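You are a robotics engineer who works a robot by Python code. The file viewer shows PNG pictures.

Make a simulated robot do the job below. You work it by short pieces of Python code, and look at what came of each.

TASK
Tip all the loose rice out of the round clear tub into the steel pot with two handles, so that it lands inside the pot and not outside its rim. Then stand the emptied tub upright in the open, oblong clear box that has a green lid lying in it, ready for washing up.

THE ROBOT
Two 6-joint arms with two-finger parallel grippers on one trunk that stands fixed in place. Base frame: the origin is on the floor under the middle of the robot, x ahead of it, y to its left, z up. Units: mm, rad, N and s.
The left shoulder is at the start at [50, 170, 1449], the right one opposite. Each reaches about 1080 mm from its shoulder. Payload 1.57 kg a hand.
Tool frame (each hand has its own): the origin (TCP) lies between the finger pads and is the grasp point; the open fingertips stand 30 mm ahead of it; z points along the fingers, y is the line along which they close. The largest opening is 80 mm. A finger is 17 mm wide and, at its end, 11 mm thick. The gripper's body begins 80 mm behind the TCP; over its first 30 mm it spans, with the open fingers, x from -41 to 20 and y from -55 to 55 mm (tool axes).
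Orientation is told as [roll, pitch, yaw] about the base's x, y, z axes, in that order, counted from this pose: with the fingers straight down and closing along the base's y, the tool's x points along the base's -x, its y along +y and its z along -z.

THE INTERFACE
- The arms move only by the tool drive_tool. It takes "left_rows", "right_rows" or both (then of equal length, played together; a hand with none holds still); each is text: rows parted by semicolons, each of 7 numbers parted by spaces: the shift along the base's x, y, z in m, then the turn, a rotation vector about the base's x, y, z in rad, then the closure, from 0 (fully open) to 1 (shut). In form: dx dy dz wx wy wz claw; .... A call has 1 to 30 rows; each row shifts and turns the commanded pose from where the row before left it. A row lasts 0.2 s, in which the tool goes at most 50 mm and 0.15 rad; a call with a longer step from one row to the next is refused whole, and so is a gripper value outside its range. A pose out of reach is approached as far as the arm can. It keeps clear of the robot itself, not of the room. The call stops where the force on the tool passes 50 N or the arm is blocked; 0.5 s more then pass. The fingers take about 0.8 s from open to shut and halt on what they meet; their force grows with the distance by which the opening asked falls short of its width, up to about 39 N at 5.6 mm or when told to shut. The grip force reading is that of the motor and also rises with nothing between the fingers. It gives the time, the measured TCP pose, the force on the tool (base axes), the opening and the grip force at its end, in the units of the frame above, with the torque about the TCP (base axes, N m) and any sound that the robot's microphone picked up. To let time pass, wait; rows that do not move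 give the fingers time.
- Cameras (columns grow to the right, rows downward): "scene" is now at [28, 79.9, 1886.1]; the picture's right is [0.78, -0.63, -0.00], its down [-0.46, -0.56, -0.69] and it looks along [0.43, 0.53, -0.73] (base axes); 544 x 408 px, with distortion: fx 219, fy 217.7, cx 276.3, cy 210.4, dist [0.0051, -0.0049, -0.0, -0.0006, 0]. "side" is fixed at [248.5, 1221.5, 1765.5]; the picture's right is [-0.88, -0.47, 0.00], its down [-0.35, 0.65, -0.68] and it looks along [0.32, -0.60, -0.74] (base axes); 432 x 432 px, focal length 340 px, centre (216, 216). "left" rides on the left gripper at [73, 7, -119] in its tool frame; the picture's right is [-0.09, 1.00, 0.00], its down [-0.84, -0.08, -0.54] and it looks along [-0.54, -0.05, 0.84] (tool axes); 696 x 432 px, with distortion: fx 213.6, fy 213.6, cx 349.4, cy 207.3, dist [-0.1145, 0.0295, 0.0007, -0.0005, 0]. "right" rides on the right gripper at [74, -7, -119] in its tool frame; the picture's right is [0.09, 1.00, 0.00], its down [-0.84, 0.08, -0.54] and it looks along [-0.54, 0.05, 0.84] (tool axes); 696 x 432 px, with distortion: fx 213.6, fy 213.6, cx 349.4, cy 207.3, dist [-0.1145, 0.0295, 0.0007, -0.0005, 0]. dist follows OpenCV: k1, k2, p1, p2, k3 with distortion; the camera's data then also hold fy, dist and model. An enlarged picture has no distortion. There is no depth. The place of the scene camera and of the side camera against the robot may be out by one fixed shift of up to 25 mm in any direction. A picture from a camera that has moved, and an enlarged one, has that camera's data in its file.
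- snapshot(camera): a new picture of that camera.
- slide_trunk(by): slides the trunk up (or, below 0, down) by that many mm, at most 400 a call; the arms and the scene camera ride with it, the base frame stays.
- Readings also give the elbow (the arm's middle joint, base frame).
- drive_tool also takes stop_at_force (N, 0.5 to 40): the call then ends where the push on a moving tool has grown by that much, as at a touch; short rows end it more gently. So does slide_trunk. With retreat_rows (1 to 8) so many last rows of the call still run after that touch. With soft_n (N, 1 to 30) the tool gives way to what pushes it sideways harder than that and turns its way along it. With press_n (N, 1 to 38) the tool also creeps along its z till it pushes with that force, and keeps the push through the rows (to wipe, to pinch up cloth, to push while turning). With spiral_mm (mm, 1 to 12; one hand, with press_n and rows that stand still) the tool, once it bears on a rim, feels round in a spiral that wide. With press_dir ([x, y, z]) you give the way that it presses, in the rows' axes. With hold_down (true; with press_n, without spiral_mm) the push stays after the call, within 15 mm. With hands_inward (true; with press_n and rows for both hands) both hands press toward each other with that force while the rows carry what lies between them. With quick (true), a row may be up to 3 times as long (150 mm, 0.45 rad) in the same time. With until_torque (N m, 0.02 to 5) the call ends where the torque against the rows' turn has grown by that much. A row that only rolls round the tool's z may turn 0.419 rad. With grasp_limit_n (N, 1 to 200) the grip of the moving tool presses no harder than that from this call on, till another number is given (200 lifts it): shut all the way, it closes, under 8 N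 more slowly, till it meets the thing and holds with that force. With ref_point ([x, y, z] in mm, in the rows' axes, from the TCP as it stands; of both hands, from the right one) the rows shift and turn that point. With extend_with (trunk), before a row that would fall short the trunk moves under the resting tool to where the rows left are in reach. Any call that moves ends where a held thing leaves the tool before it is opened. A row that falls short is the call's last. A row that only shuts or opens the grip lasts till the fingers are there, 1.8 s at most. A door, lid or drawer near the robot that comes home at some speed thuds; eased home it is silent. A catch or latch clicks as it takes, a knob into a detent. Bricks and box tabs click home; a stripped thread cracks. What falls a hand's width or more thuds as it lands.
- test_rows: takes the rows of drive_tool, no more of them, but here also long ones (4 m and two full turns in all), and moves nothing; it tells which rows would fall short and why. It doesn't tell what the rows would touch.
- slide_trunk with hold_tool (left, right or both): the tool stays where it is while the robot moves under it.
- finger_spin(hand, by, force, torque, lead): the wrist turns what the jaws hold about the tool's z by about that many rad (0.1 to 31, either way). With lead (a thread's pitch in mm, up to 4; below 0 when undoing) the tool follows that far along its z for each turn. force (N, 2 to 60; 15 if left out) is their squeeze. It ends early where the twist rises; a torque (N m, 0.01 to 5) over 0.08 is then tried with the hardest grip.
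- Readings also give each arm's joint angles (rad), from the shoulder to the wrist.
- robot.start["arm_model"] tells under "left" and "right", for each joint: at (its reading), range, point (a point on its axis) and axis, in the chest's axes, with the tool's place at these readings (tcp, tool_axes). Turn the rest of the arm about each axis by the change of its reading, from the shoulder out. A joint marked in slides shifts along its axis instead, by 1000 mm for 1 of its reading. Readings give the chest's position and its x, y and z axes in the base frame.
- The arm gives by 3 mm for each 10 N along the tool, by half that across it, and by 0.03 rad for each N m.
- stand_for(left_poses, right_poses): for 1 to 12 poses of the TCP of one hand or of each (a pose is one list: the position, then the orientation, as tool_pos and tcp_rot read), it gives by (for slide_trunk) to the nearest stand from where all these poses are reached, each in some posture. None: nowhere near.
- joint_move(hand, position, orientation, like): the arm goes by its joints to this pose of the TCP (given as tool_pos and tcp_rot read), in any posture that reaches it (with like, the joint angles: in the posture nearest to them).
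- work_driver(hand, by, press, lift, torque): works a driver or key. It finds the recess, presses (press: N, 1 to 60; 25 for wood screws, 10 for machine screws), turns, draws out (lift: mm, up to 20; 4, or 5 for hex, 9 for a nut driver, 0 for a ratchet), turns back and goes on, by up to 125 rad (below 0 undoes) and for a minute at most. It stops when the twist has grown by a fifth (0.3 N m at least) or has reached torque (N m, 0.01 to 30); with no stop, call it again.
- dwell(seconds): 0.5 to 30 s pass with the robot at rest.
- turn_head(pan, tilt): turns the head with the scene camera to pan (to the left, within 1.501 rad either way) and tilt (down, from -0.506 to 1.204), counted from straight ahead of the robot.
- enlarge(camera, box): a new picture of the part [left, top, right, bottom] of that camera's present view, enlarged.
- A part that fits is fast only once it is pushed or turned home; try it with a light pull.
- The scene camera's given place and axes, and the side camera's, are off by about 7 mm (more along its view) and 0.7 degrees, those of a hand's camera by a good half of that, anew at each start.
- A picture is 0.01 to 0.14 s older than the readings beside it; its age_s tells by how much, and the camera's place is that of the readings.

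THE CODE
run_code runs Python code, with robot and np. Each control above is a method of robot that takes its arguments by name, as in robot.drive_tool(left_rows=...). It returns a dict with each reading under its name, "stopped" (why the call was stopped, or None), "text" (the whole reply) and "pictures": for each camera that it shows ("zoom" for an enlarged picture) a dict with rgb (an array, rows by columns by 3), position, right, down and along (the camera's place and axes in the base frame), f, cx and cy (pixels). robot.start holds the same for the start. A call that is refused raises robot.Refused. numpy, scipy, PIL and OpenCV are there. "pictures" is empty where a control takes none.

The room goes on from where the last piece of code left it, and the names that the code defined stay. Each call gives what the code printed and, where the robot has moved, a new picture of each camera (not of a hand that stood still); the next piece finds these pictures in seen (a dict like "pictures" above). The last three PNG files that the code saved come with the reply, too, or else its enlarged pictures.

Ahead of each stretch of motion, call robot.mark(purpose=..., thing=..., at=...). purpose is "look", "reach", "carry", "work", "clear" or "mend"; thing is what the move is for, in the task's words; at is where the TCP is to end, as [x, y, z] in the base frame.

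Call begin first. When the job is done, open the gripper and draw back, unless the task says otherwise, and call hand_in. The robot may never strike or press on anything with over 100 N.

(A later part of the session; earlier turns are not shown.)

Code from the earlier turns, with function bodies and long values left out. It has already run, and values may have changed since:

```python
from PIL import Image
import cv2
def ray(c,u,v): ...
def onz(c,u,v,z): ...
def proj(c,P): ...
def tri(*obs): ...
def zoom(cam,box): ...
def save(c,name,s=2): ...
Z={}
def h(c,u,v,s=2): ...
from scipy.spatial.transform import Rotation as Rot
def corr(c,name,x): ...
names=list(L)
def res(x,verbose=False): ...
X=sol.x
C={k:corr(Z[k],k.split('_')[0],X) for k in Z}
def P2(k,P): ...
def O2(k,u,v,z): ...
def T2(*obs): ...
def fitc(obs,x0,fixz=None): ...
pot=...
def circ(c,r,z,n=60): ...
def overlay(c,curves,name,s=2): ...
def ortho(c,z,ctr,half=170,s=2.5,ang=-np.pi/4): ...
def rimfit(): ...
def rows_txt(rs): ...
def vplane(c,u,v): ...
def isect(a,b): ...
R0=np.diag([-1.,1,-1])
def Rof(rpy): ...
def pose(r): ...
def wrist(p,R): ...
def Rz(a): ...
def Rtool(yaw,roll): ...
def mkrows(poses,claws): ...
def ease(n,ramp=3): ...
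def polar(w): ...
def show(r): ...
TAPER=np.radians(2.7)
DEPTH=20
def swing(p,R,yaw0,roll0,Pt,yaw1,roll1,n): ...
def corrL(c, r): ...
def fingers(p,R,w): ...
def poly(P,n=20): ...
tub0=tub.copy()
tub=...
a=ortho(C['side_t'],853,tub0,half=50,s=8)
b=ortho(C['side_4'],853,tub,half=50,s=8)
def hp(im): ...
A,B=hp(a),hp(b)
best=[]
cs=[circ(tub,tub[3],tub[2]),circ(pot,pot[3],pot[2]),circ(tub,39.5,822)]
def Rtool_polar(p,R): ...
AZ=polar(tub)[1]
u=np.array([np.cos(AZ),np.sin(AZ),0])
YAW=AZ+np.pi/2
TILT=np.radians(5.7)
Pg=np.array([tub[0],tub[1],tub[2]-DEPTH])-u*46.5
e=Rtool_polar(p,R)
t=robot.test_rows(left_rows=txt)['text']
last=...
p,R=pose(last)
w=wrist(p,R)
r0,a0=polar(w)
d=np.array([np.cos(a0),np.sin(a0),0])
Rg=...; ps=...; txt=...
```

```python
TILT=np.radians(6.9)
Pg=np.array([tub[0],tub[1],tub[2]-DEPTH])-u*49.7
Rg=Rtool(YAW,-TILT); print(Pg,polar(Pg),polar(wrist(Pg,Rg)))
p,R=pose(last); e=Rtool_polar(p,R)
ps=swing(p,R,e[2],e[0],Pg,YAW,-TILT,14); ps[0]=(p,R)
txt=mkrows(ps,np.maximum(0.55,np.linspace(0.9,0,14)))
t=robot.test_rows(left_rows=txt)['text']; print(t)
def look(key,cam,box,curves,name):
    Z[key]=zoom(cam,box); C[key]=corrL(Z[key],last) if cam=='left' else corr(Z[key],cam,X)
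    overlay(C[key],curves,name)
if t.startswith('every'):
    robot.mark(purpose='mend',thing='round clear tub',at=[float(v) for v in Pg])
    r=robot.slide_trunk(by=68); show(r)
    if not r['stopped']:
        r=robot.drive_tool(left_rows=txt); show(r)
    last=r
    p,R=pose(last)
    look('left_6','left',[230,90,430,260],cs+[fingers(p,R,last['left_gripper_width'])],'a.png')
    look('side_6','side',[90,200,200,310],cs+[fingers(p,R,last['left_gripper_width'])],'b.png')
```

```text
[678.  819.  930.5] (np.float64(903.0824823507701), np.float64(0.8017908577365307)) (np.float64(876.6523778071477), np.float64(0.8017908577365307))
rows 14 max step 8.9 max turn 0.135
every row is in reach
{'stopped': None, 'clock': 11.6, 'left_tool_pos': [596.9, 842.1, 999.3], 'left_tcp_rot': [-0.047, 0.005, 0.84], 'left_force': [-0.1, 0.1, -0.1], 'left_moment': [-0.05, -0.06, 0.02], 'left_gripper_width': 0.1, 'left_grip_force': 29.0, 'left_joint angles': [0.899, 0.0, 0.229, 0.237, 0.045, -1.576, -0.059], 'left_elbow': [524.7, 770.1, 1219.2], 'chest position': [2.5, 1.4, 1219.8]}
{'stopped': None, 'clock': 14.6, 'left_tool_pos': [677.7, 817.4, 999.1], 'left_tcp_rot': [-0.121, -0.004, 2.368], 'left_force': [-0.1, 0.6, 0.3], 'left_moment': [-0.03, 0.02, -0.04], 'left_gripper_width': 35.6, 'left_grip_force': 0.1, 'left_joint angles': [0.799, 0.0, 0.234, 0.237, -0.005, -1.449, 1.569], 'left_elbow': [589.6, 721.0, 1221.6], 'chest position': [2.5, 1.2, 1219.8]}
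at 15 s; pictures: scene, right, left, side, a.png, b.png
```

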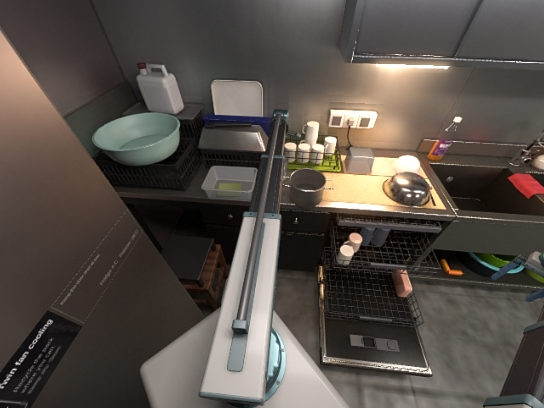

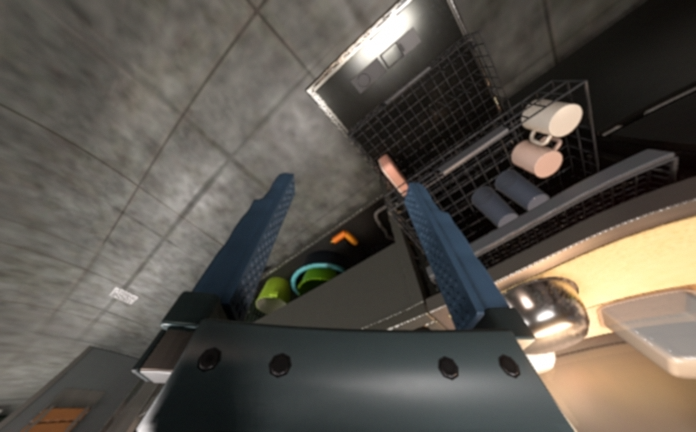

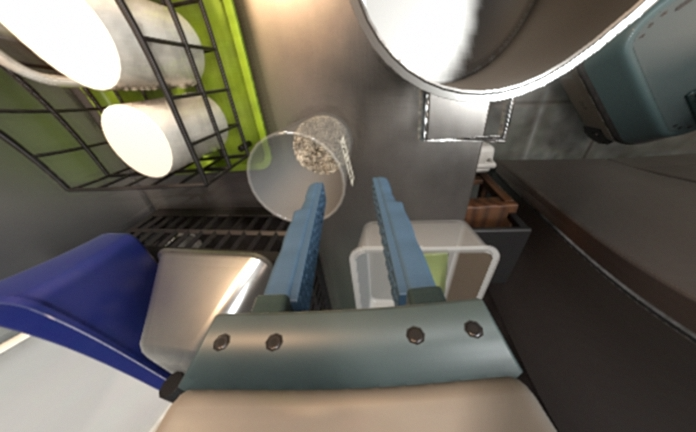

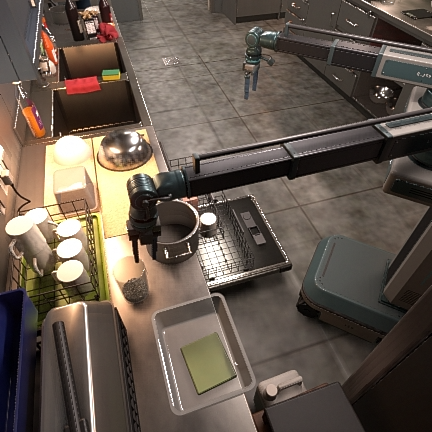

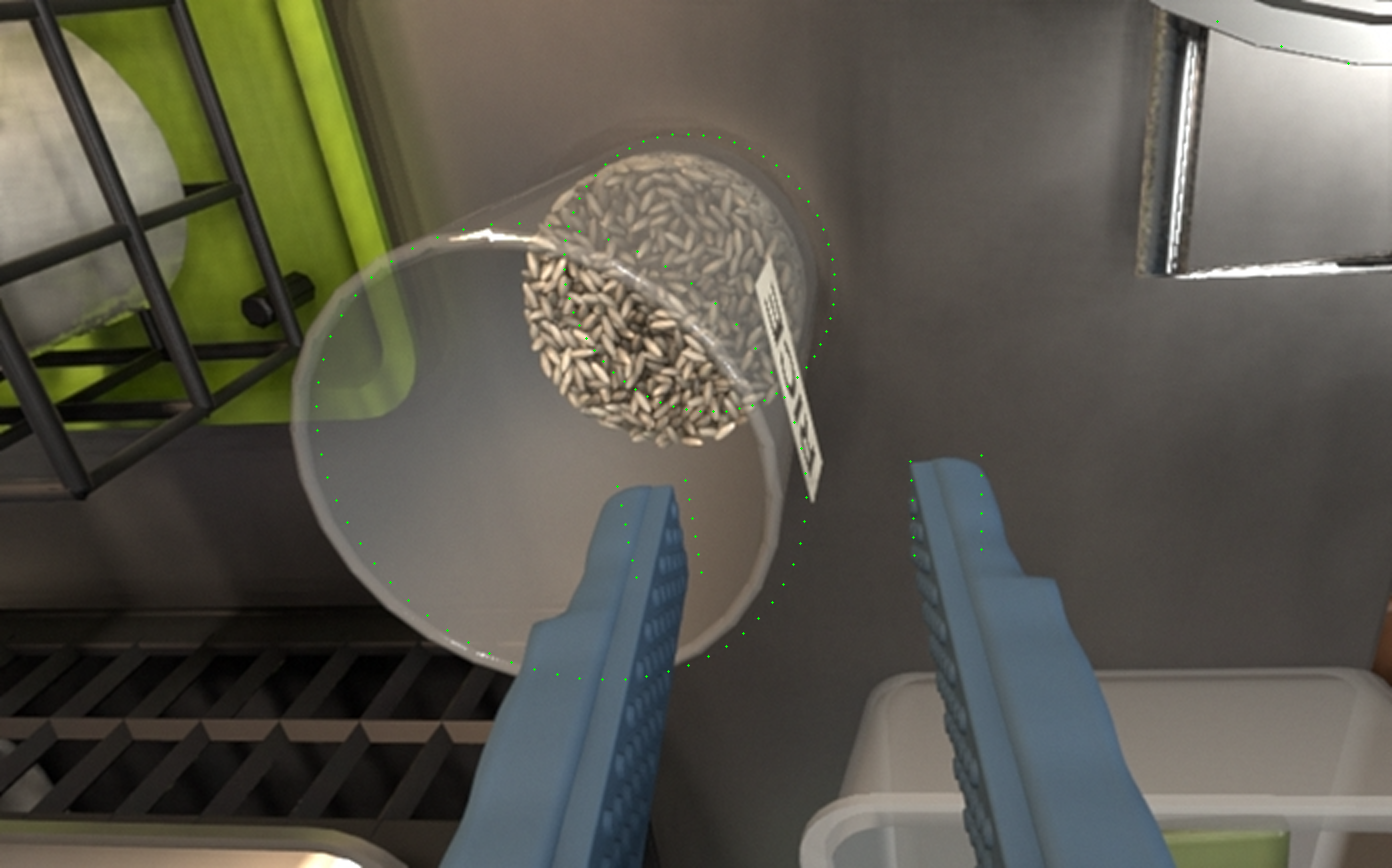

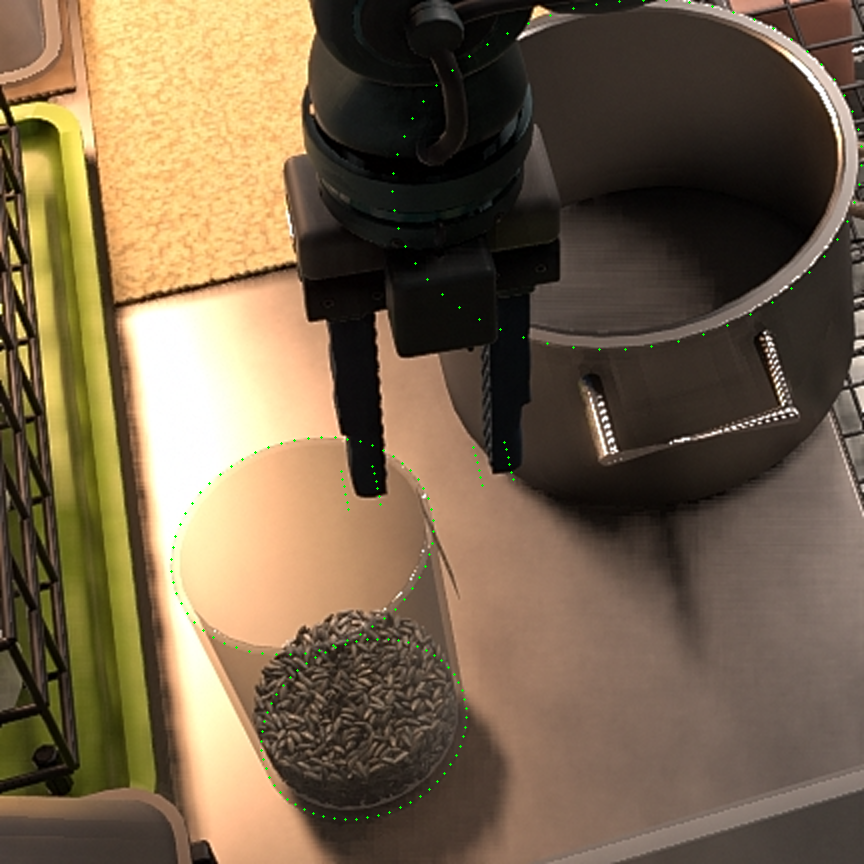

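```python
robot.mark(purpose='reach',thing='round clear tub',at=[float(v) for v in Pg])
r=robot.slide_trunk(by=-69); show(r); last=r
p,R=pose(last)
look('left_7','left',[170,100,450,340],cs+[fingers(p,R,last['left_gripper_width'])],'a.png')
look('side_7','side',[90,210,200,320],cs+[fingers(p,R,last['left_gripper_width'])],'b.png')
```

```text
{'stopped': None, 'clock': 16.0, 'left_tool_pos': [676.9, 815.0, 931.9], 'left_tcp_rot': [-0.118, -0.005, 2.37], 'left_force': [0.3, -0.3, 1.0], 'left_moment': [-0.01, -0.04, 0.01], 'left_gripper_width': 35.6, 'left_grip_force': 0.1, 'left_joint angles': [0.799, 0.0, 0.236, 0.237, -0.003, -1.45, 1.567], 'left_elbow': [586.2, 724.1, 1153.8], 'chest position': [1.1, 1.7, 1151.9]}
at 16 s; pictures: scene, right, left, side, a.png, b.png
```

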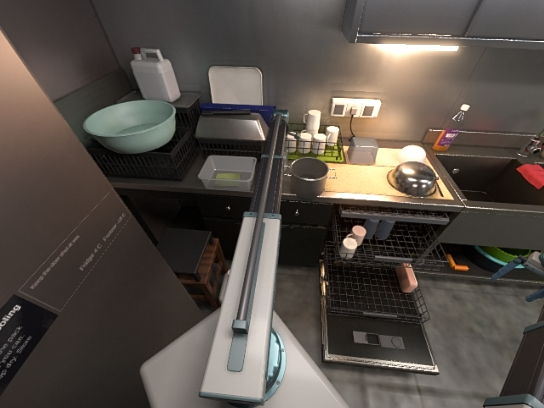

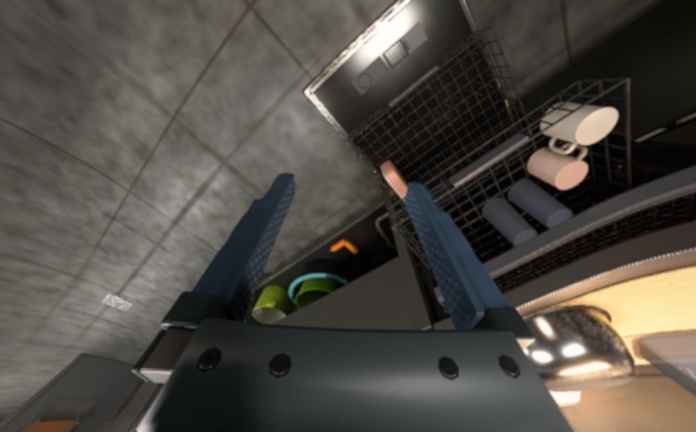

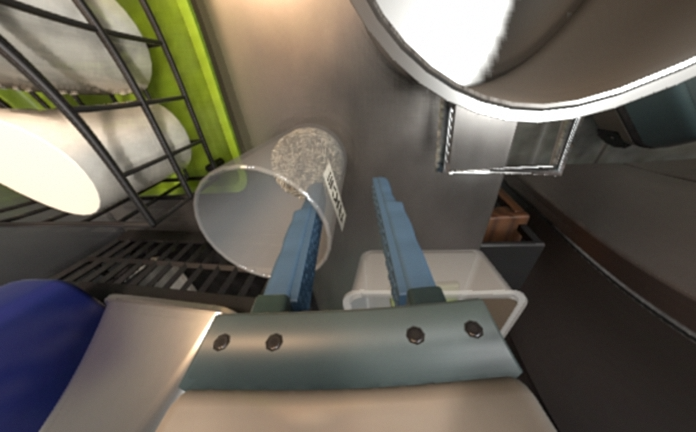

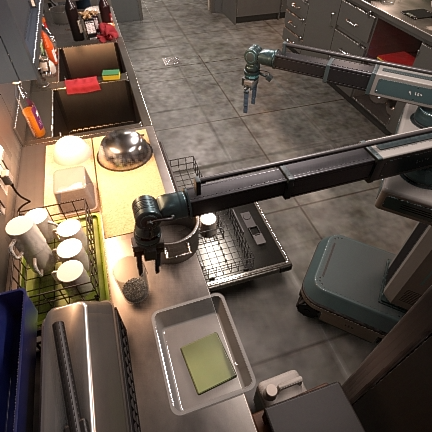

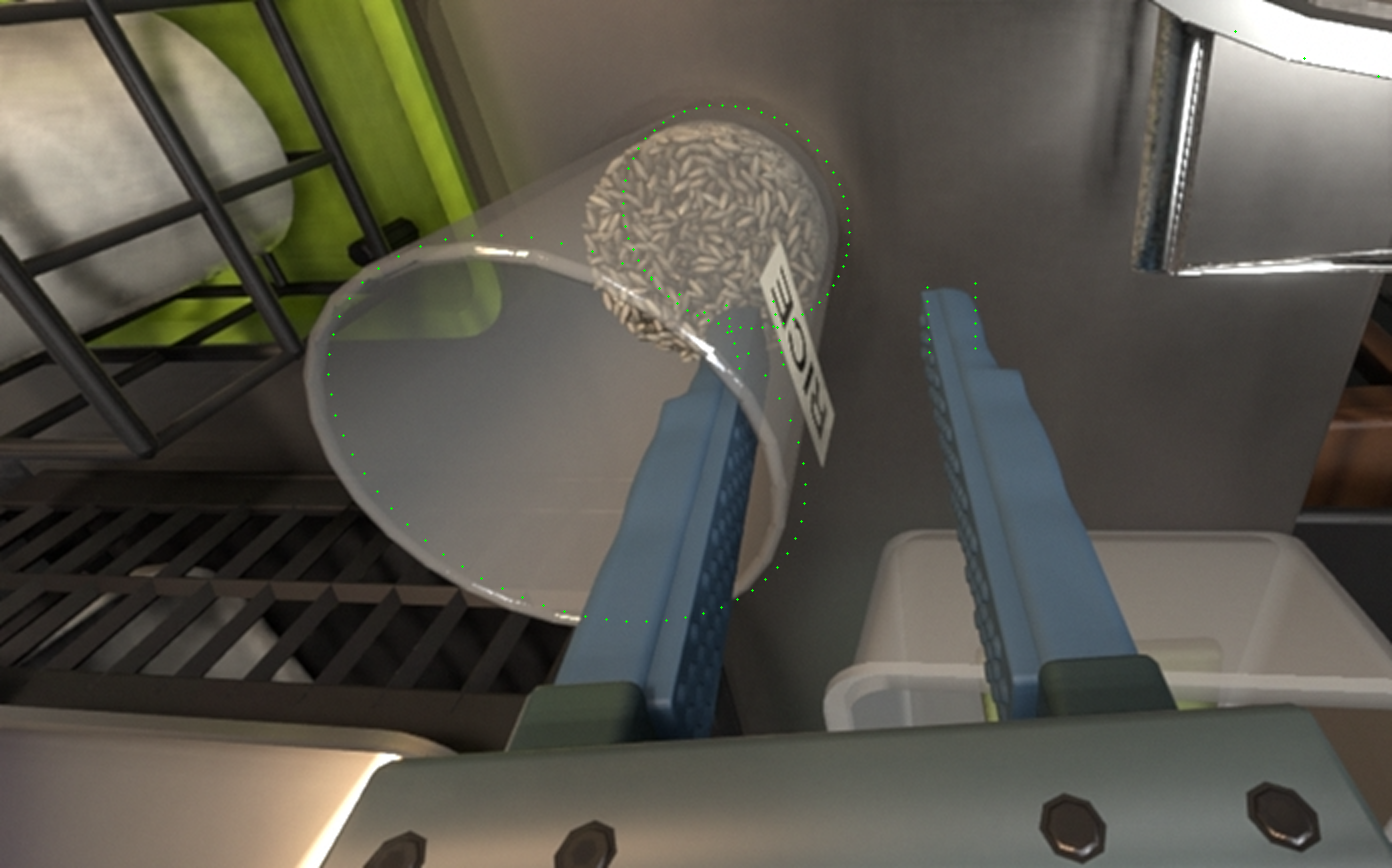

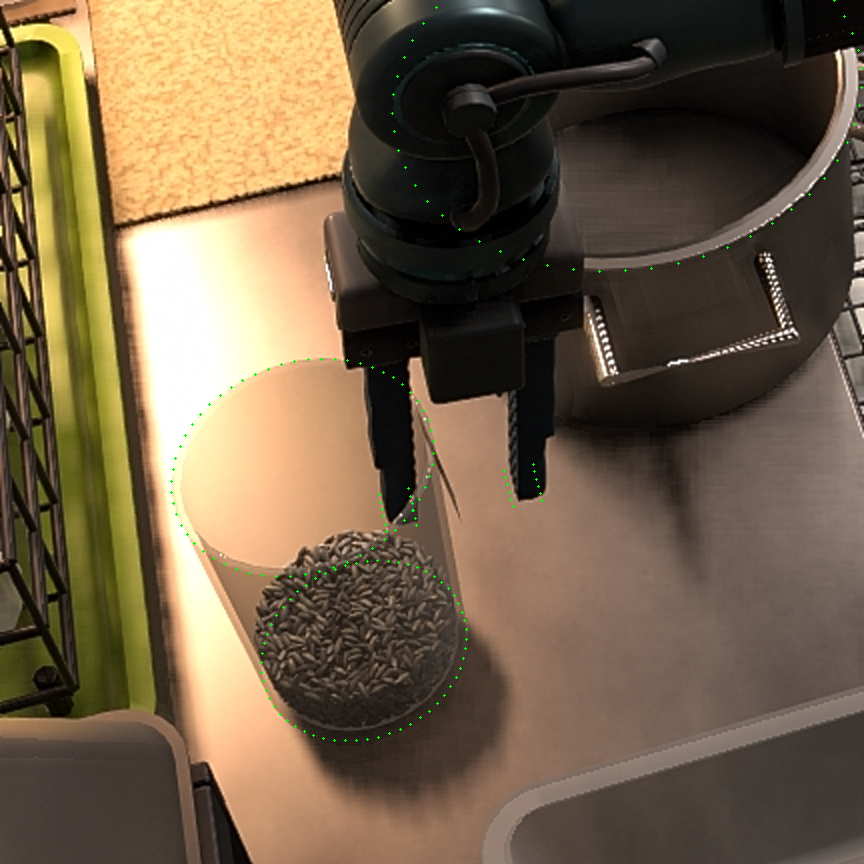

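```python
r=robot.drive_tool(left_rows="0 0 0 0 0 0 0.78; 0 0 0 0 0 0 1; 0 0 0 0 0 0 1"); show(r); last=r
p,R=pose(last)
look('left_8','left',[170,100,450,340],cs,'a.png')
look('side_8','side',[90,210,200,320],cs,'b.png')
```

```text
{'stopped': None, 'clock': 17.3, 'left_tool_pos': [676.5, 815.3, 931.8], 'left_tcp_rot': [-0.123, -0.006, 2.367], 'left_force': [-0.9, -0.3, 4.4], 'left_mean force': [0.09, -0.03, 0.91], 'left_moment': [-0.04, 0.02, -0.02], 'left_gripper_width': 5.6, 'left_grip_force': 39.2, 'left_joint angles': [0.799, 0.0, 0.236, 0.236, -0.005, -1.447, 1.567], 'left_elbow': [589.0, 722.9, 1150.3], 'chest position': [1.0, 1.4, 1151.4]}
at 17 s; pictures: scene, left, side, a.png, b.png
```

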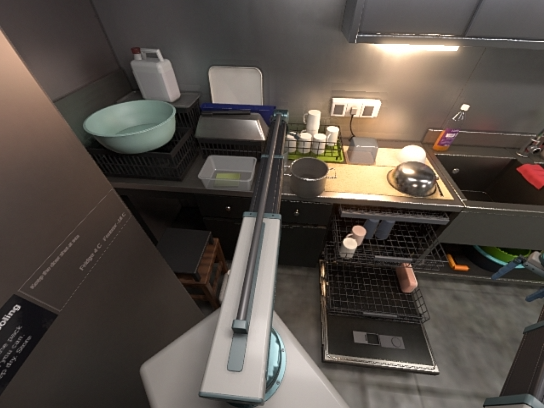

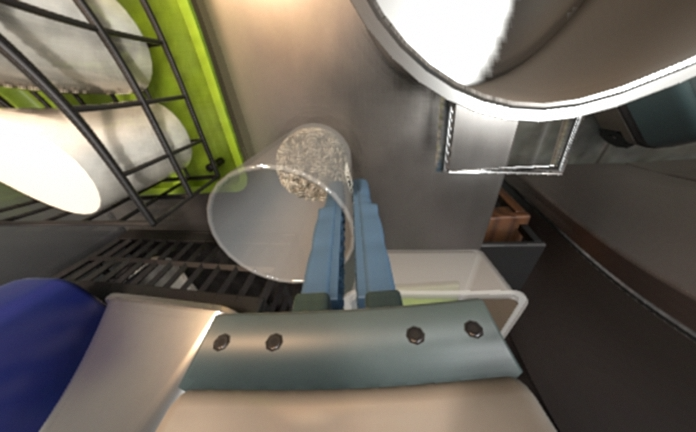

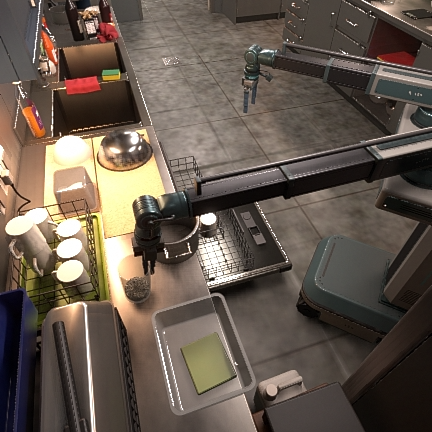

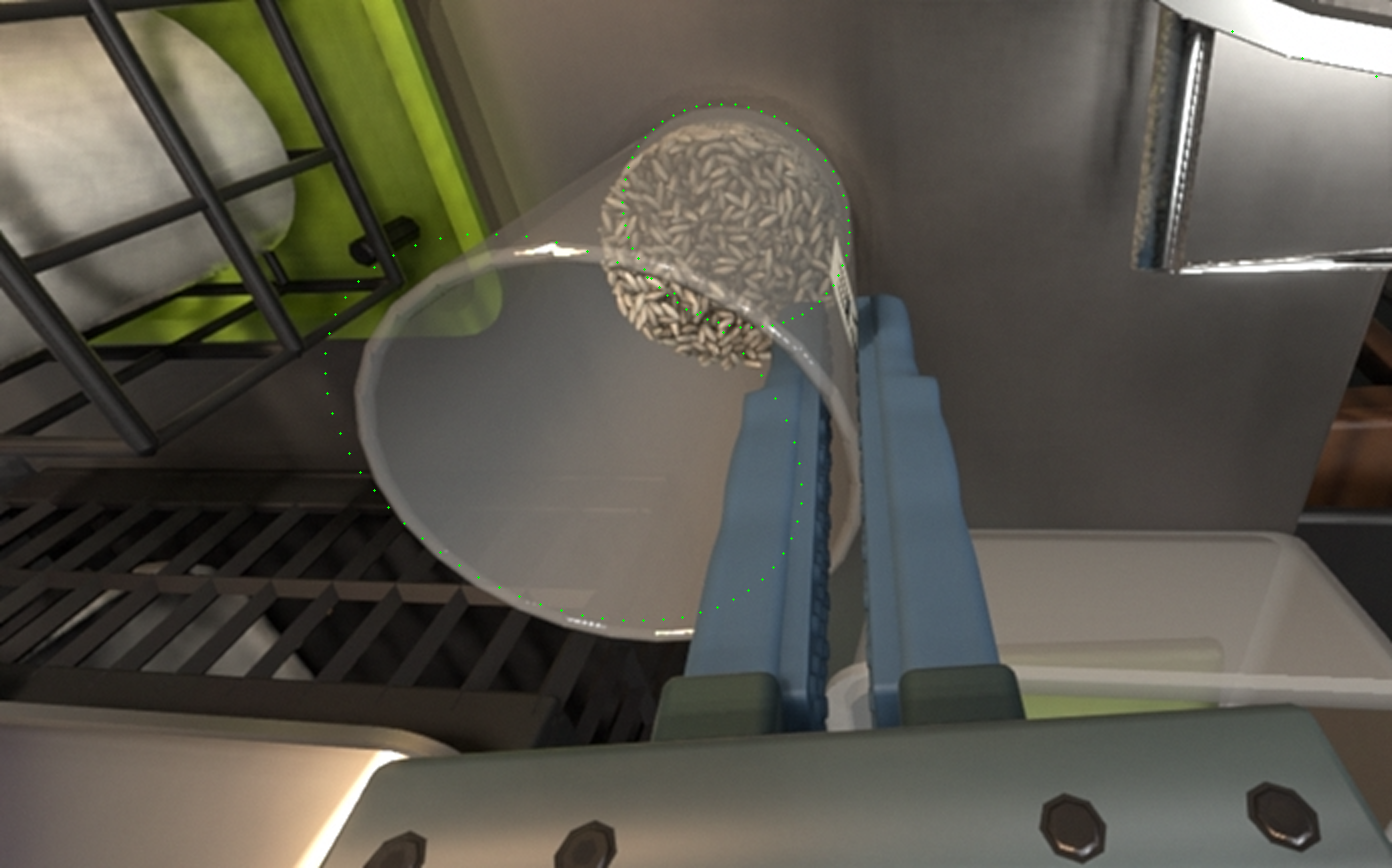

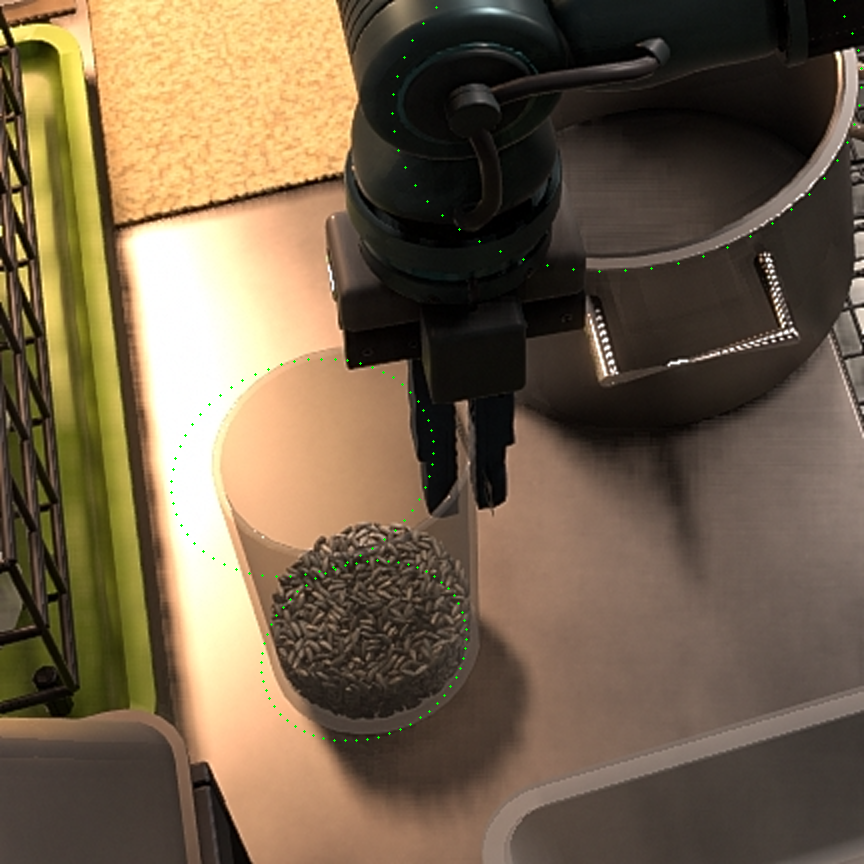

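```python
p,R=pose(last)
robot.mark(purpose='carry',thing='round clear tub',at=[float(p[0]),float(p[1]),float(p[2]+120)])
r=robot.slide_trunk(by=120); show(r); last=r
p,R=pose(last)
def tubcurves(p,R,c,ax):
    ax=ax/np.linalg.norm(ax); e1=np.cross([0,1,0],ax); e1/=np.linalg.norm(e1); e2=np.cross(ax,e1); t=np.linspace(0,2*np.pi,60)
    ring=np.cos(t)[:,None]*e1+np.sin(t)[:,None]*e2
    return [(c+45.7*ring)@R.T+p,(c-128.5*ax+39.5*ring)@R.T+p]
Tc=np.array([0,-43.,-22]); Ta=np.array([0,-0.047,-1.])
look('left_9','left',[170,100,450,340],tubcurves(p,R,Tc,Ta),'a.png')
look('side_9','side',[75,190,195,310],tubcurves(p,R,Tc,Ta),'b.png')
```

```text
{'stopped': None, 'clock': 19.3, 'left_tool_pos': [677.0, 816.8, 1050.1], 'left_tcp_rot': [-0.122, -0.006, 2.367], 'left_force': [-0.5, 0.7, -1.3], 'left_moment': [-0.08, 0.06, -0.05], 'left_gripper_width': 5.6, 'left_grip_force': 39.1, 'left_joint angles': [0.801, 0.0, 0.234, 0.236, -0.005, -1.447, 1.567], 'left_elbow': [587.0, 724.4, 1276.3], 'chest position': [2.7, 1.0, 1272.3]}
at 19 s; pictures: scene, right, left, side, a.png, b.png
```

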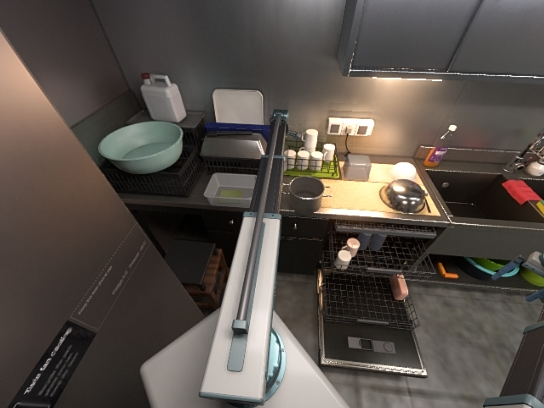

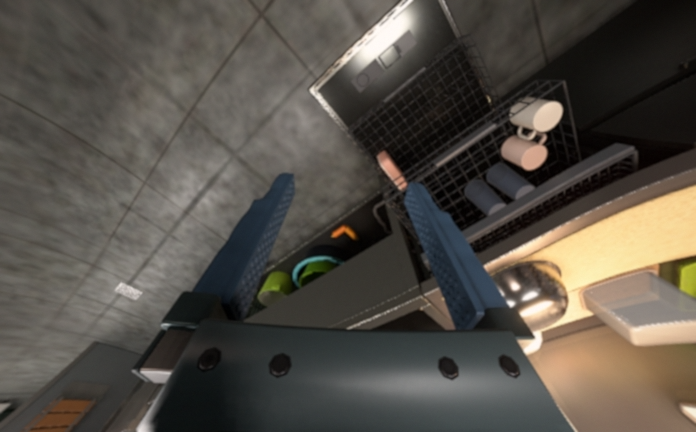

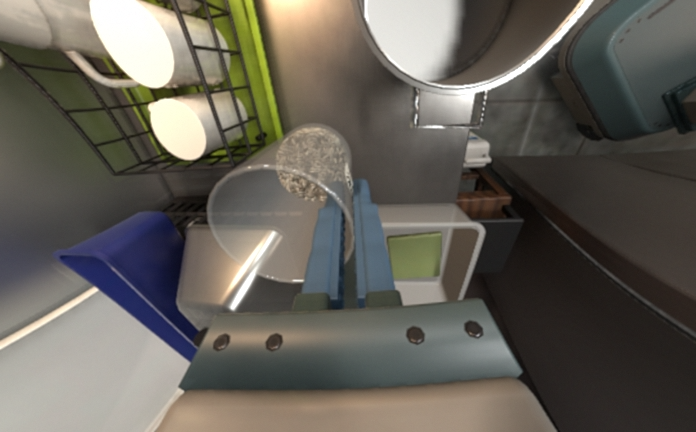

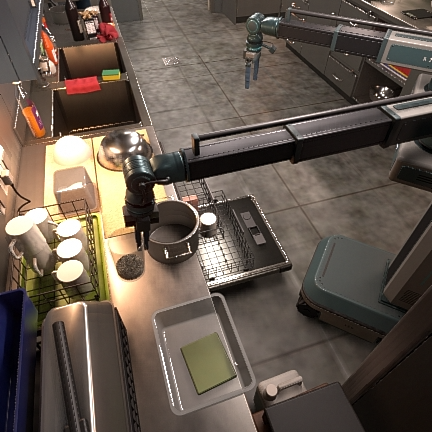

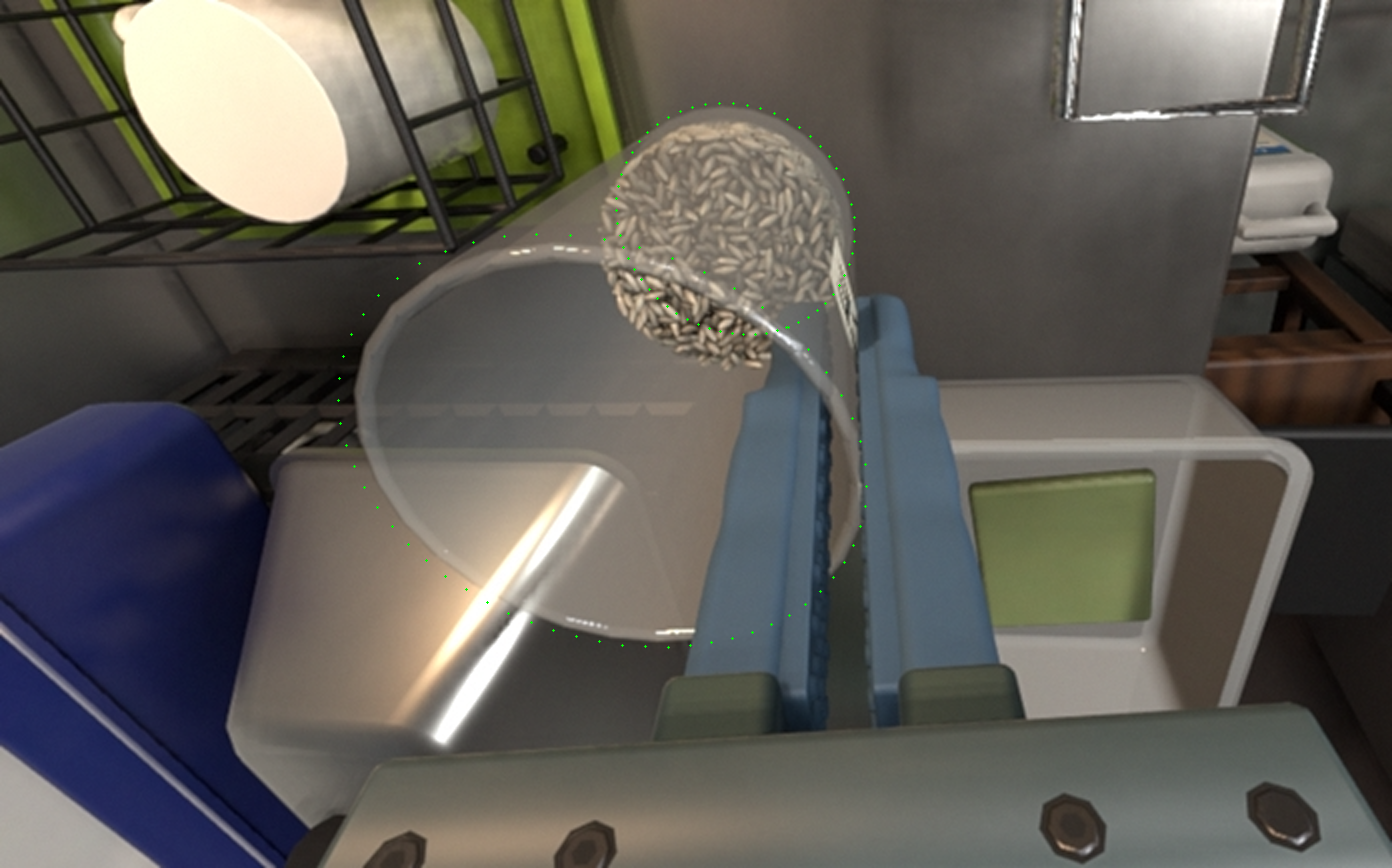

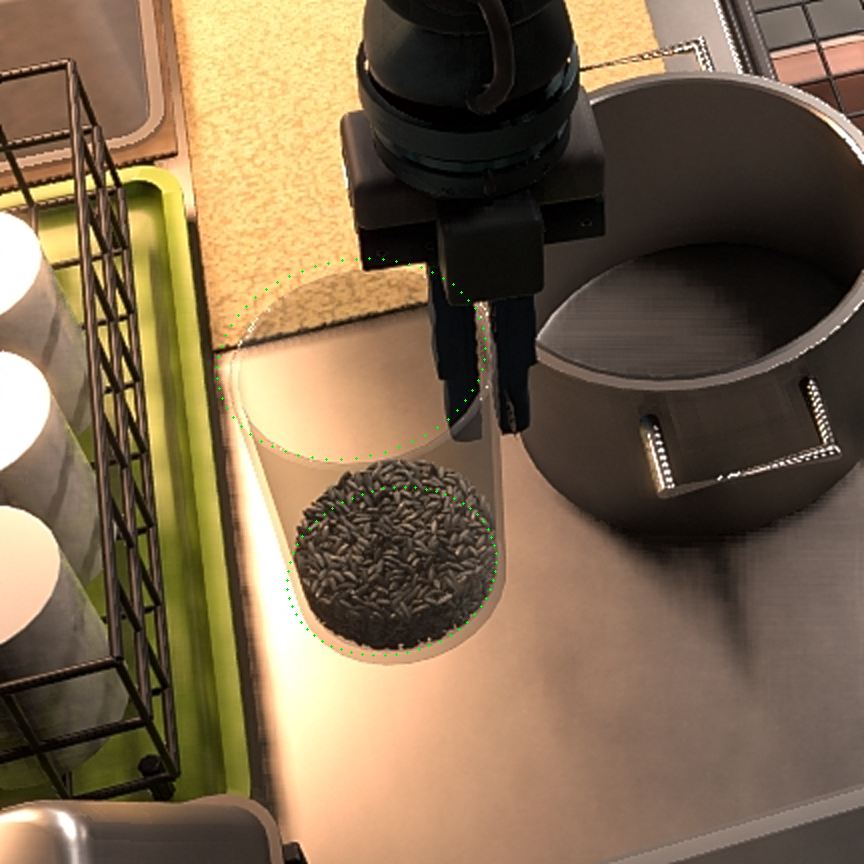

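```python
Tc=np.array([0,-42.,-18.5]); Ta=np.array([0,-0.047,-1.]); Ta/=np.linalg.norm(Ta)
LIP=Tc+45.7*np.array([0,-np.cos(TAPER),np.sin(TAPER)]); print(LIP)
def body_pts():
    P=[]
    e1=np.array([1.,0,0]); e2=np.cross(Ta,e1); t=np.linspace(0,2*np.pi,48,endpoint=False); ring=np.cos(t)[:,None]*e1+np.sin(t)[:,None]*e2
    T=np.concatenate([Tc-d*Ta+(45.7-d*0.048)*ring for d in np.linspace(0,128.5,14)]+[Tc-128.5*Ta+k*ring for k in (10,20,30)])
    g=np.array(np.meshgrid(np.linspace(-41,20,8),np.linspace(-47,47,9),np.linspace(-125,-78,7))).reshape(3,-1).T
    ring=np.stack([np.cos(t),np.sin(t),0*t],1)
    fl=np.concatenate([ring*38+[0,0,z] for z in np.linspace(-220,-120,15)])
    cam=np.array(np.meshgrid(np.linspace(55,95,4),np.linspace(-15,28,4),np.linspace(-150,-100,4))).reshape(3,-1).T
    sp=np.random.RandomState(0).randn(300,3); sp=sp/np.linalg.norm(sp,axis=1)[:,None]*64+[0,0,-220]
    return T,np.concatenate([g,fl,cam,sp])
TP,GP=body_pts()
LM={n:X[27+3*i:30+3*i] for i,n in enumerate(names)}
def seg(a,b,n=12): return np.linspace(a,b,n)
hd=(LM['H2n']+LM['H2f']-LM['H1n']-LM['H1f']); hd/=np.linalg.norm(hd)
ENV=np.concatenate([circ(pot,94.5,941,120),circ(pot,88,941,120),circ(pot,92,925,120),seg(LM['H1n'],LM['H1f'])+[0,0,4],seg(LM['H2n'],LM['H2f'])+[0,0,4]]+[seg(LM[k],LM[k]+s*hd*40)+[0,0,4] for k,s in(('H1n',1),('H1f',1),('H2n',-1),('H2f',-1))])
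from scipy.spatial import cKDTree
KD=cKDTree(ENV)
def clear(p,R): return KD.query(TP@R.T+p)[0].min(),KD.query(GP@R.T+p)[0].min()
PHI=np.radians(-70); PY=PHI+np.pi/2; pd=np.array([np.cos(PHI),np.sin(PHI)])
def pourpose(rho,zw,back=30):
    Rs=Rtool(PY,np.radians(rho)); lipoff=Rs@(LIP+[0,0,220]); w=np.r_[pot[:2]-back*pd-lipoff[:2],zw]
    return w+220*Rs[:,2],Rs
for zw,rhos in ((1088,(78,85,90,97)),(1016,(97,105,110,120,130)),(985,(110,115,120,125,130,135))):
    for rho in rhos:
        q,Rs=pourpose(rho,zw); w=wrist(q,Rs)
        print(zw,rho,'lip over rim %.0f'%((q+Rs@LIP)[2]-941),'clear',np.array(clear(q,Rs)),'wrist r %.0f az %.1f'%(polar(w)[0],np.degrees(polar(w)[1])))
p,R=pose(last); w0=wrist(p,R); e=Rtool_polar(p,R)
q,Rs=pourpose(78,w0[2]); w1=wrist(q,Rs)
def sm(x): x=np.clip(x,0,1); return x*x*(3-2*x)
def ramp(x,a=0.2):
    x=np.clip(x,0,1); v=1/(1-a)
    return np.where(x<a,v*x*x/(2*a),np.where(x>1-a,1-v*(1-x)**2/(2*a),v*(x-a/2)))
N=28; ps=[]
for s in np.linspace(0,1,N+1):
    sy=float(ramp(s/0.72)); sr=float(ramp((s-0.3)/0.7,0.25)); sw=float(ramp(s))
    yaw=e[2]+(PY-e[2])*sy; roll=e[0]+(-TAPER-e[0])*float(sm(s/0.3))+(np.radians(78)+TAPER)*sr
    Rs=Rtool(yaw,roll); w=w0+(w1-w0)*sw; ps.append((w+220*Rs[:,2],Rs))
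ps[0]=(p,R)
for q,Rs in ps[::2]:
    print(q,'lip',q+Rs@LIP,'low %.0f'%((TP@Rs.T+q)[:,2].min()),np.array(clear(q,Rs)),'tilt %.0f'%np.degrees(np.arccos((Rs@Ta)[2])))
txtA=mkrows(ps,[1]*N); print(robot.test_rows(left_rows=txtA)['text'])
```

```text
[  0.  -87.6 -16.3]
1088 78 lip over rim 19 clear [12.  80.9] wrist r 788 az 24.8
1088 85 lip over rim 42 clear [42.4 91.7] wrist r 787 az 23.8
1088 90 lip over rim 59 clear [ 64.7 100. ] wrist r 786 az 23.1
1088 97 lip over rim 85 clear [ 95.3 107.5] wrist r 786 az 22.5
1016 97 lip over rim 13 clear [25.4 39.9] wrist r 786 az 22.5
1016 105 lip over rim 43 clear [60.6 48.4] wrist r 786 az 22.0
1016 110 lip over rim 62 clear [81.3 48.4] wrist r 786 az 21.9
1016 120 lip over rim 101 clear [116.4  47. ] wrist r 786 az 21.9
1016 130 lip over rim 139 clear [150.4  42.9] wrist r 786 az 22.5
985 110 lip over rim 31 clear [53.2 25.5] wrist r 786 az 21.9
985 115 lip over rim 51 clear [73.2 27.3] wrist r 786 az 21.8
985 120 lip over rim 70 clear [90.7 24.7] wrist r 786 az 21.9
985 125 lip over rim 89 clear [106.2  21.3] wrist r 786 az 22.2
985 130 lip over rim 108 clear [122.4  18.8] wrist r 786 az 22.5
985 135 lip over rim 126 clear [138.7  16. ] wrist r 786 az 23.0
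[ 677.   816.8 1050.1] lip [ 736.6  877.4 1077. ] low 942 [ 75.8 185.1] tilt 4
[ 679.   808.4 1049.8] lip [ 742.4  865.5 1075.8] low 942 [ 64.3 184.6] tilt 4
[ 682.3  787.8 1049.3] lip [ 755.7  832.6 1073.2] low 941 [ 35.4 183.8] tilt 2
[ 687.4  758.4 1048.9] lip [ 770.1  783.8 1070.6] low 941 [  2.3 183.3] tilt 1
[ 694.3  728.5 1048.7] lip [ 781.   732.6 1069.2] low 941 [  0.4 183.4] tilt 0
[ 698.1  700.5 1048.5] lip [ 783.6  683.  1066.8] low 938 [  1.8 184.5] tilt 1
[ 687.1  682.7 1049.2] lip [ 766.8  643.9 1058.5] low 932 [ 20.  183.4] tilt 7
[ 670.   684.5 1055.6] lip [ 737.8  626.9 1049.3] low 928 [  7.4 183.3] tilt 17
[ 666.8  699.6 1070. ] lip [ 716.6  629.4 1046.9] low 937 [  7.4 186.5] tilt 28
[ 677.6  715.3 1091.7] lip [ 710.4  642.1 1052.7] low 957 [ 16.2 192. ] tilt 39
[ 685.2  721.7 1119.9] lip [ 709.6  654.8 1066.3] low 989 [ 52.4 202.3] tilt 50
[ 686.   719.1 1153.5] lip [ 706.5  663.  1087.3] low 1031 [ 99.6 218.1] tilt 61
[ 688.3  712.4 1189.8] lip [ 704.3  668.6 1113.8] low 1079 [148.7 236.9] tilt 72
[ 690.7  705.6 1214.3] lip [ 703.5  670.4 1133.4] low 1114 [180.3 250.6] tilt 78
[ 691.8  702.7 1222.7] lip [ 703.5  670.5 1140.4] low 1126 [190.7 255.4] tilt 81
rows 28 max step 18.8 max turn 0.158
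every row is in reach
at 19 s; pictures: scene, side
```

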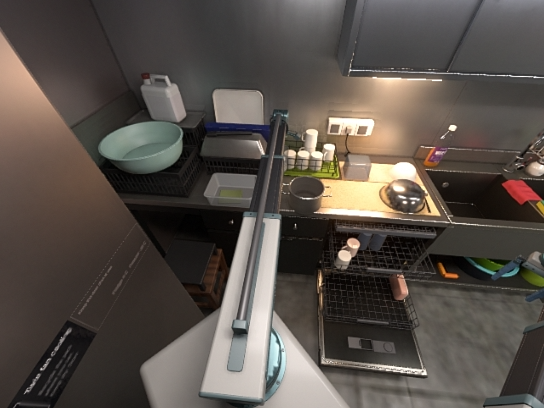

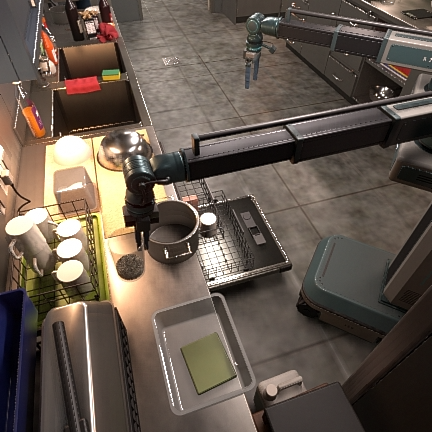

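```python
BOT=Tc-128.5*Ta
p,R=pose(last); w0=wrist(p,R); e=Rtool_polar(p,R)
q1,R1=pourpose(78,w0[2]); b0=(p+R@BOT)[:2]; b1=(q1+R1@BOT)[:2]; print(b0,b1)
c1=np.array([615.,820]); c2=np.array([590.,850])
N=30; ps=[]
for s in np.linspace(0,1,N+1):
    sy=float(ramp(s/0.74,0.18)); sr=float(ramp((s-0.36)/0.64,0.25)); t=float(ramp(s,0.12))
    yaw=e[2]+(PY-e[2])*sy; roll=e[0]+(-TAPER-e[0])*float(sm(s/0.36))+(np.radians(78)+TAPER)*sr
    Rs=Rot.from_euler('xyz',[roll,e[1]*(1-t),yaw]).as_matrix()@R0
    b=(1-t)**3*b0+3*(1-t)**2*t*c1+3*(1-t)*t*t*c2+t**3*b1
    w=np.r_[b-(Rs@(BOT+[0,0,220]))[:2],w0[2]]; ps.append((w+220*Rs[:,2],Rs))
for q,Rs in ps[::2]:
    w=wrist(q,Rs)
    print(q,'lip',q+Rs@LIP,'low %.0f'%((TP@Rs.T+q)[:,2].min()),np.array(clear(q,Rs)),'tilt %.0f'%np.degrees(np.arccos((Rs@Ta)[2])),'wrist %.0f %.1f'%(polar(w)[0],np.degrees(polar(w)[1])))
txtA=mkrows(ps,[1]*N); print(robot.test_rows(left_rows=txtA)['text'])
```

```text
[710.9 852.3] [657.6 796.6]
[ 677.   816.8 1050.1] lip [ 736.6  877.4 1077. ] low 942 [ 75.8 185.1] tilt 4 wrist 874 45.8
[ 669.6  817.3 1049.9] lip [ 732.6  874.6 1076.2] low 942 [ 71.1 186.9] tilt 4 wrist 871 46.3
[ 649.6  819.6 1049.5] lip [ 721.5  866.  1074.4] low 942 [ 59.7 194.2] tilt 3 wrist 863 47.6
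[ 629.   825.2 1049.1] lip [ 709.9  854.8 1072.3] low 941 [ 50.3 205.2] tilt 2 wrist 859 49.0
[ 613.3  831.9 1048.9] lip [ 699.1  843.1 1070.4] low 941 [ 45.2 208.4] tilt 1 wrist 859 50.1
[ 601.6  839.2 1048.7] lip [ 688.   831.2 1069.3] low 941 [ 43.3 209.2] tilt 0 wrist 861 51.1
[ 595.   846.1 1048.6] lip [ 677.8  819.3 1067.8] low 939 [ 43.  209.9] tilt 1 wrist 865 51.6
[ 599.8  847.8 1048.8] lip [ 675.9  802.8 1060.1] low 933 [ 42.2 202.2] tilt 6 wrist 874 50.1
[ 613.3  838.5 1054.1] lip [ 678.1  777.4 1050.3] low 928 [ 41.9 188.1] tilt 16 wrist 872 46.6
[ 626.1  819.3 1067.8] lip [ 674.5  747.5 1046.8] low 935 [ 43.7 180.6] tilt 27 wrist 850 42.5
[ 634.4  795.1 1089.2] lip [ 667.2  721.1 1051.7] low 954 [ 53.7 184.5] tilt 38 wrist 814 38.7
[ 643.8  770.5 1117.3] lip [ 668.5  702.8 1064.9] low 986 [ 75.9 196.6] tilt 49 wrist 789 34.8
[ 657.4  747.  1151.3] lip [ 678.2  690.1 1085.8] low 1028 [112.1 216.2] tilt 61 wrist 782 30.9
[ 673.1  724.5 1188.4] lip [ 689.2  680.2 1112.7] low 1077 [151.4 238.9] tilt 71 wrist 782 27.6
[ 686.8  708.3 1214. ] lip [ 699.6  673.  1133.1] low 1113 [180.4 251.1] tilt 78 wrist 786 25.5
[ 691.8  702.7 1222.7] lip [ 703.5  670.5 1140.4] low 1126 [190.7 255.4] tilt 81 wrist 788 24.8
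rows 30 max step 23.3 max turn 0.148
every row is in reach
at 19 s; pictures: scene, side
```

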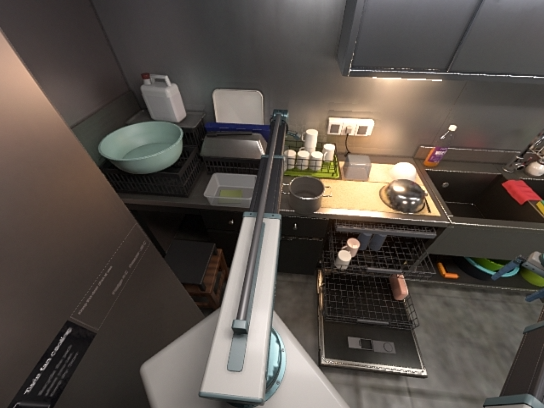

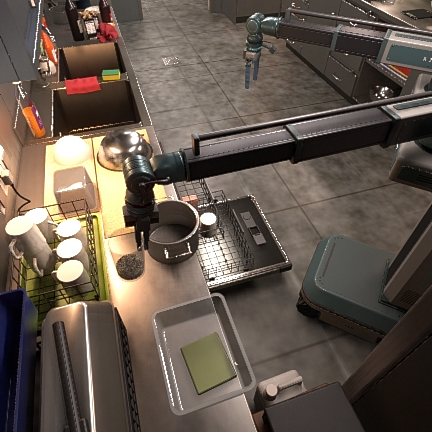

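```python
RHO=68
q1,R1=pourpose(RHO,w0[2]); b1=(q1+R1@BOT)[:2]
c1=np.array([620.,815]); c2=np.array([595.,840])
N=29; ps=[]
for s in np.linspace(0,1,N+1):
    sy=float(ramp(s/0.78,0.18)); sr=float(ramp((s-0.38)/0.62,0.25)); t=float(ramp(s,0.12))
    yaw=e[2]+(PY-e[2])*sy; roll=e[0]+(-TAPER-e[0])*float(sm(s/0.38))+(np.radians(RHO)+TAPER)*sr
    Rs=Rot.from_euler('xyz',[roll,e[1]*(1-t),yaw]).as_matrix()@R0
    b=(1-t)**3*b0+3*(1-t)**2*t*c1+3*(1-t)*t*t*c2+t**3*b1
    w=np.r_[b-(Rs@(BOT+[0,0,220]))[:2],w0[2]]; ps.append((w+220*Rs[:,2],Rs))
cl=min(clear(*x)[0] for x in ps); rm=max(polar(wrist(*x))[0] for x in ps); print('clear',cl,'reach',rm)
txtA=mkrows(ps,[1]*N); t=robot.test_rows(left_rows=txtA)['text']; print(t)
if t.startswith('every') and cl>25 and rm<876:
    robot.mark(purpose='carry',thing='round clear tub to the steel pot',at=[float(v) for v in q1])
    r=robot.drive_tool(left_rows=txtA); show(r); last=r
    p,R=pose(last); print('target',q1,'lip',p+R@LIP)
    potc=[circ(pot,pot[3],pot[2])]
    look('left_10','left',[130,60,450,340],tubcurves(p,R,Tc,Ta)+potc,'a.png')
    look('side_10','side',[110,140,240,290],tubcurves(p,R,Tc,Ta)+potc,'b.png')
```

```text
clear 35.646398498631974 reach 874.0428514930782
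rows 29 max step 21.1 max turn 0.142
every row is in reach
{'stopped': None, 'clock': 25.6, 'left_tool_pos': [687.0, 716.1, 1187.0], 'left_tcp_rot': [1.187, 0.001, 0.348], 'left_force': [-0.1, 0.3, -2.6], 'left_moment': [-0.11, -0.05, -0.02], 'left_gripper_width': 5.6, 'left_grip_force': 38.7, 'left_joint angles': [0.463, 0.0, 0.194, 0.195, -1.185, -1.464, -0.042], 'left_elbow': [665.6, 476.8, 1272.8], 'chest position': [3.5, 2.1, 1270.1]}
target [ 687.1  715.6 1186. ] lip [ 703.3  671.  1111.8]
at 26 s; pictures: scene, left, side, a.png, b.png
```

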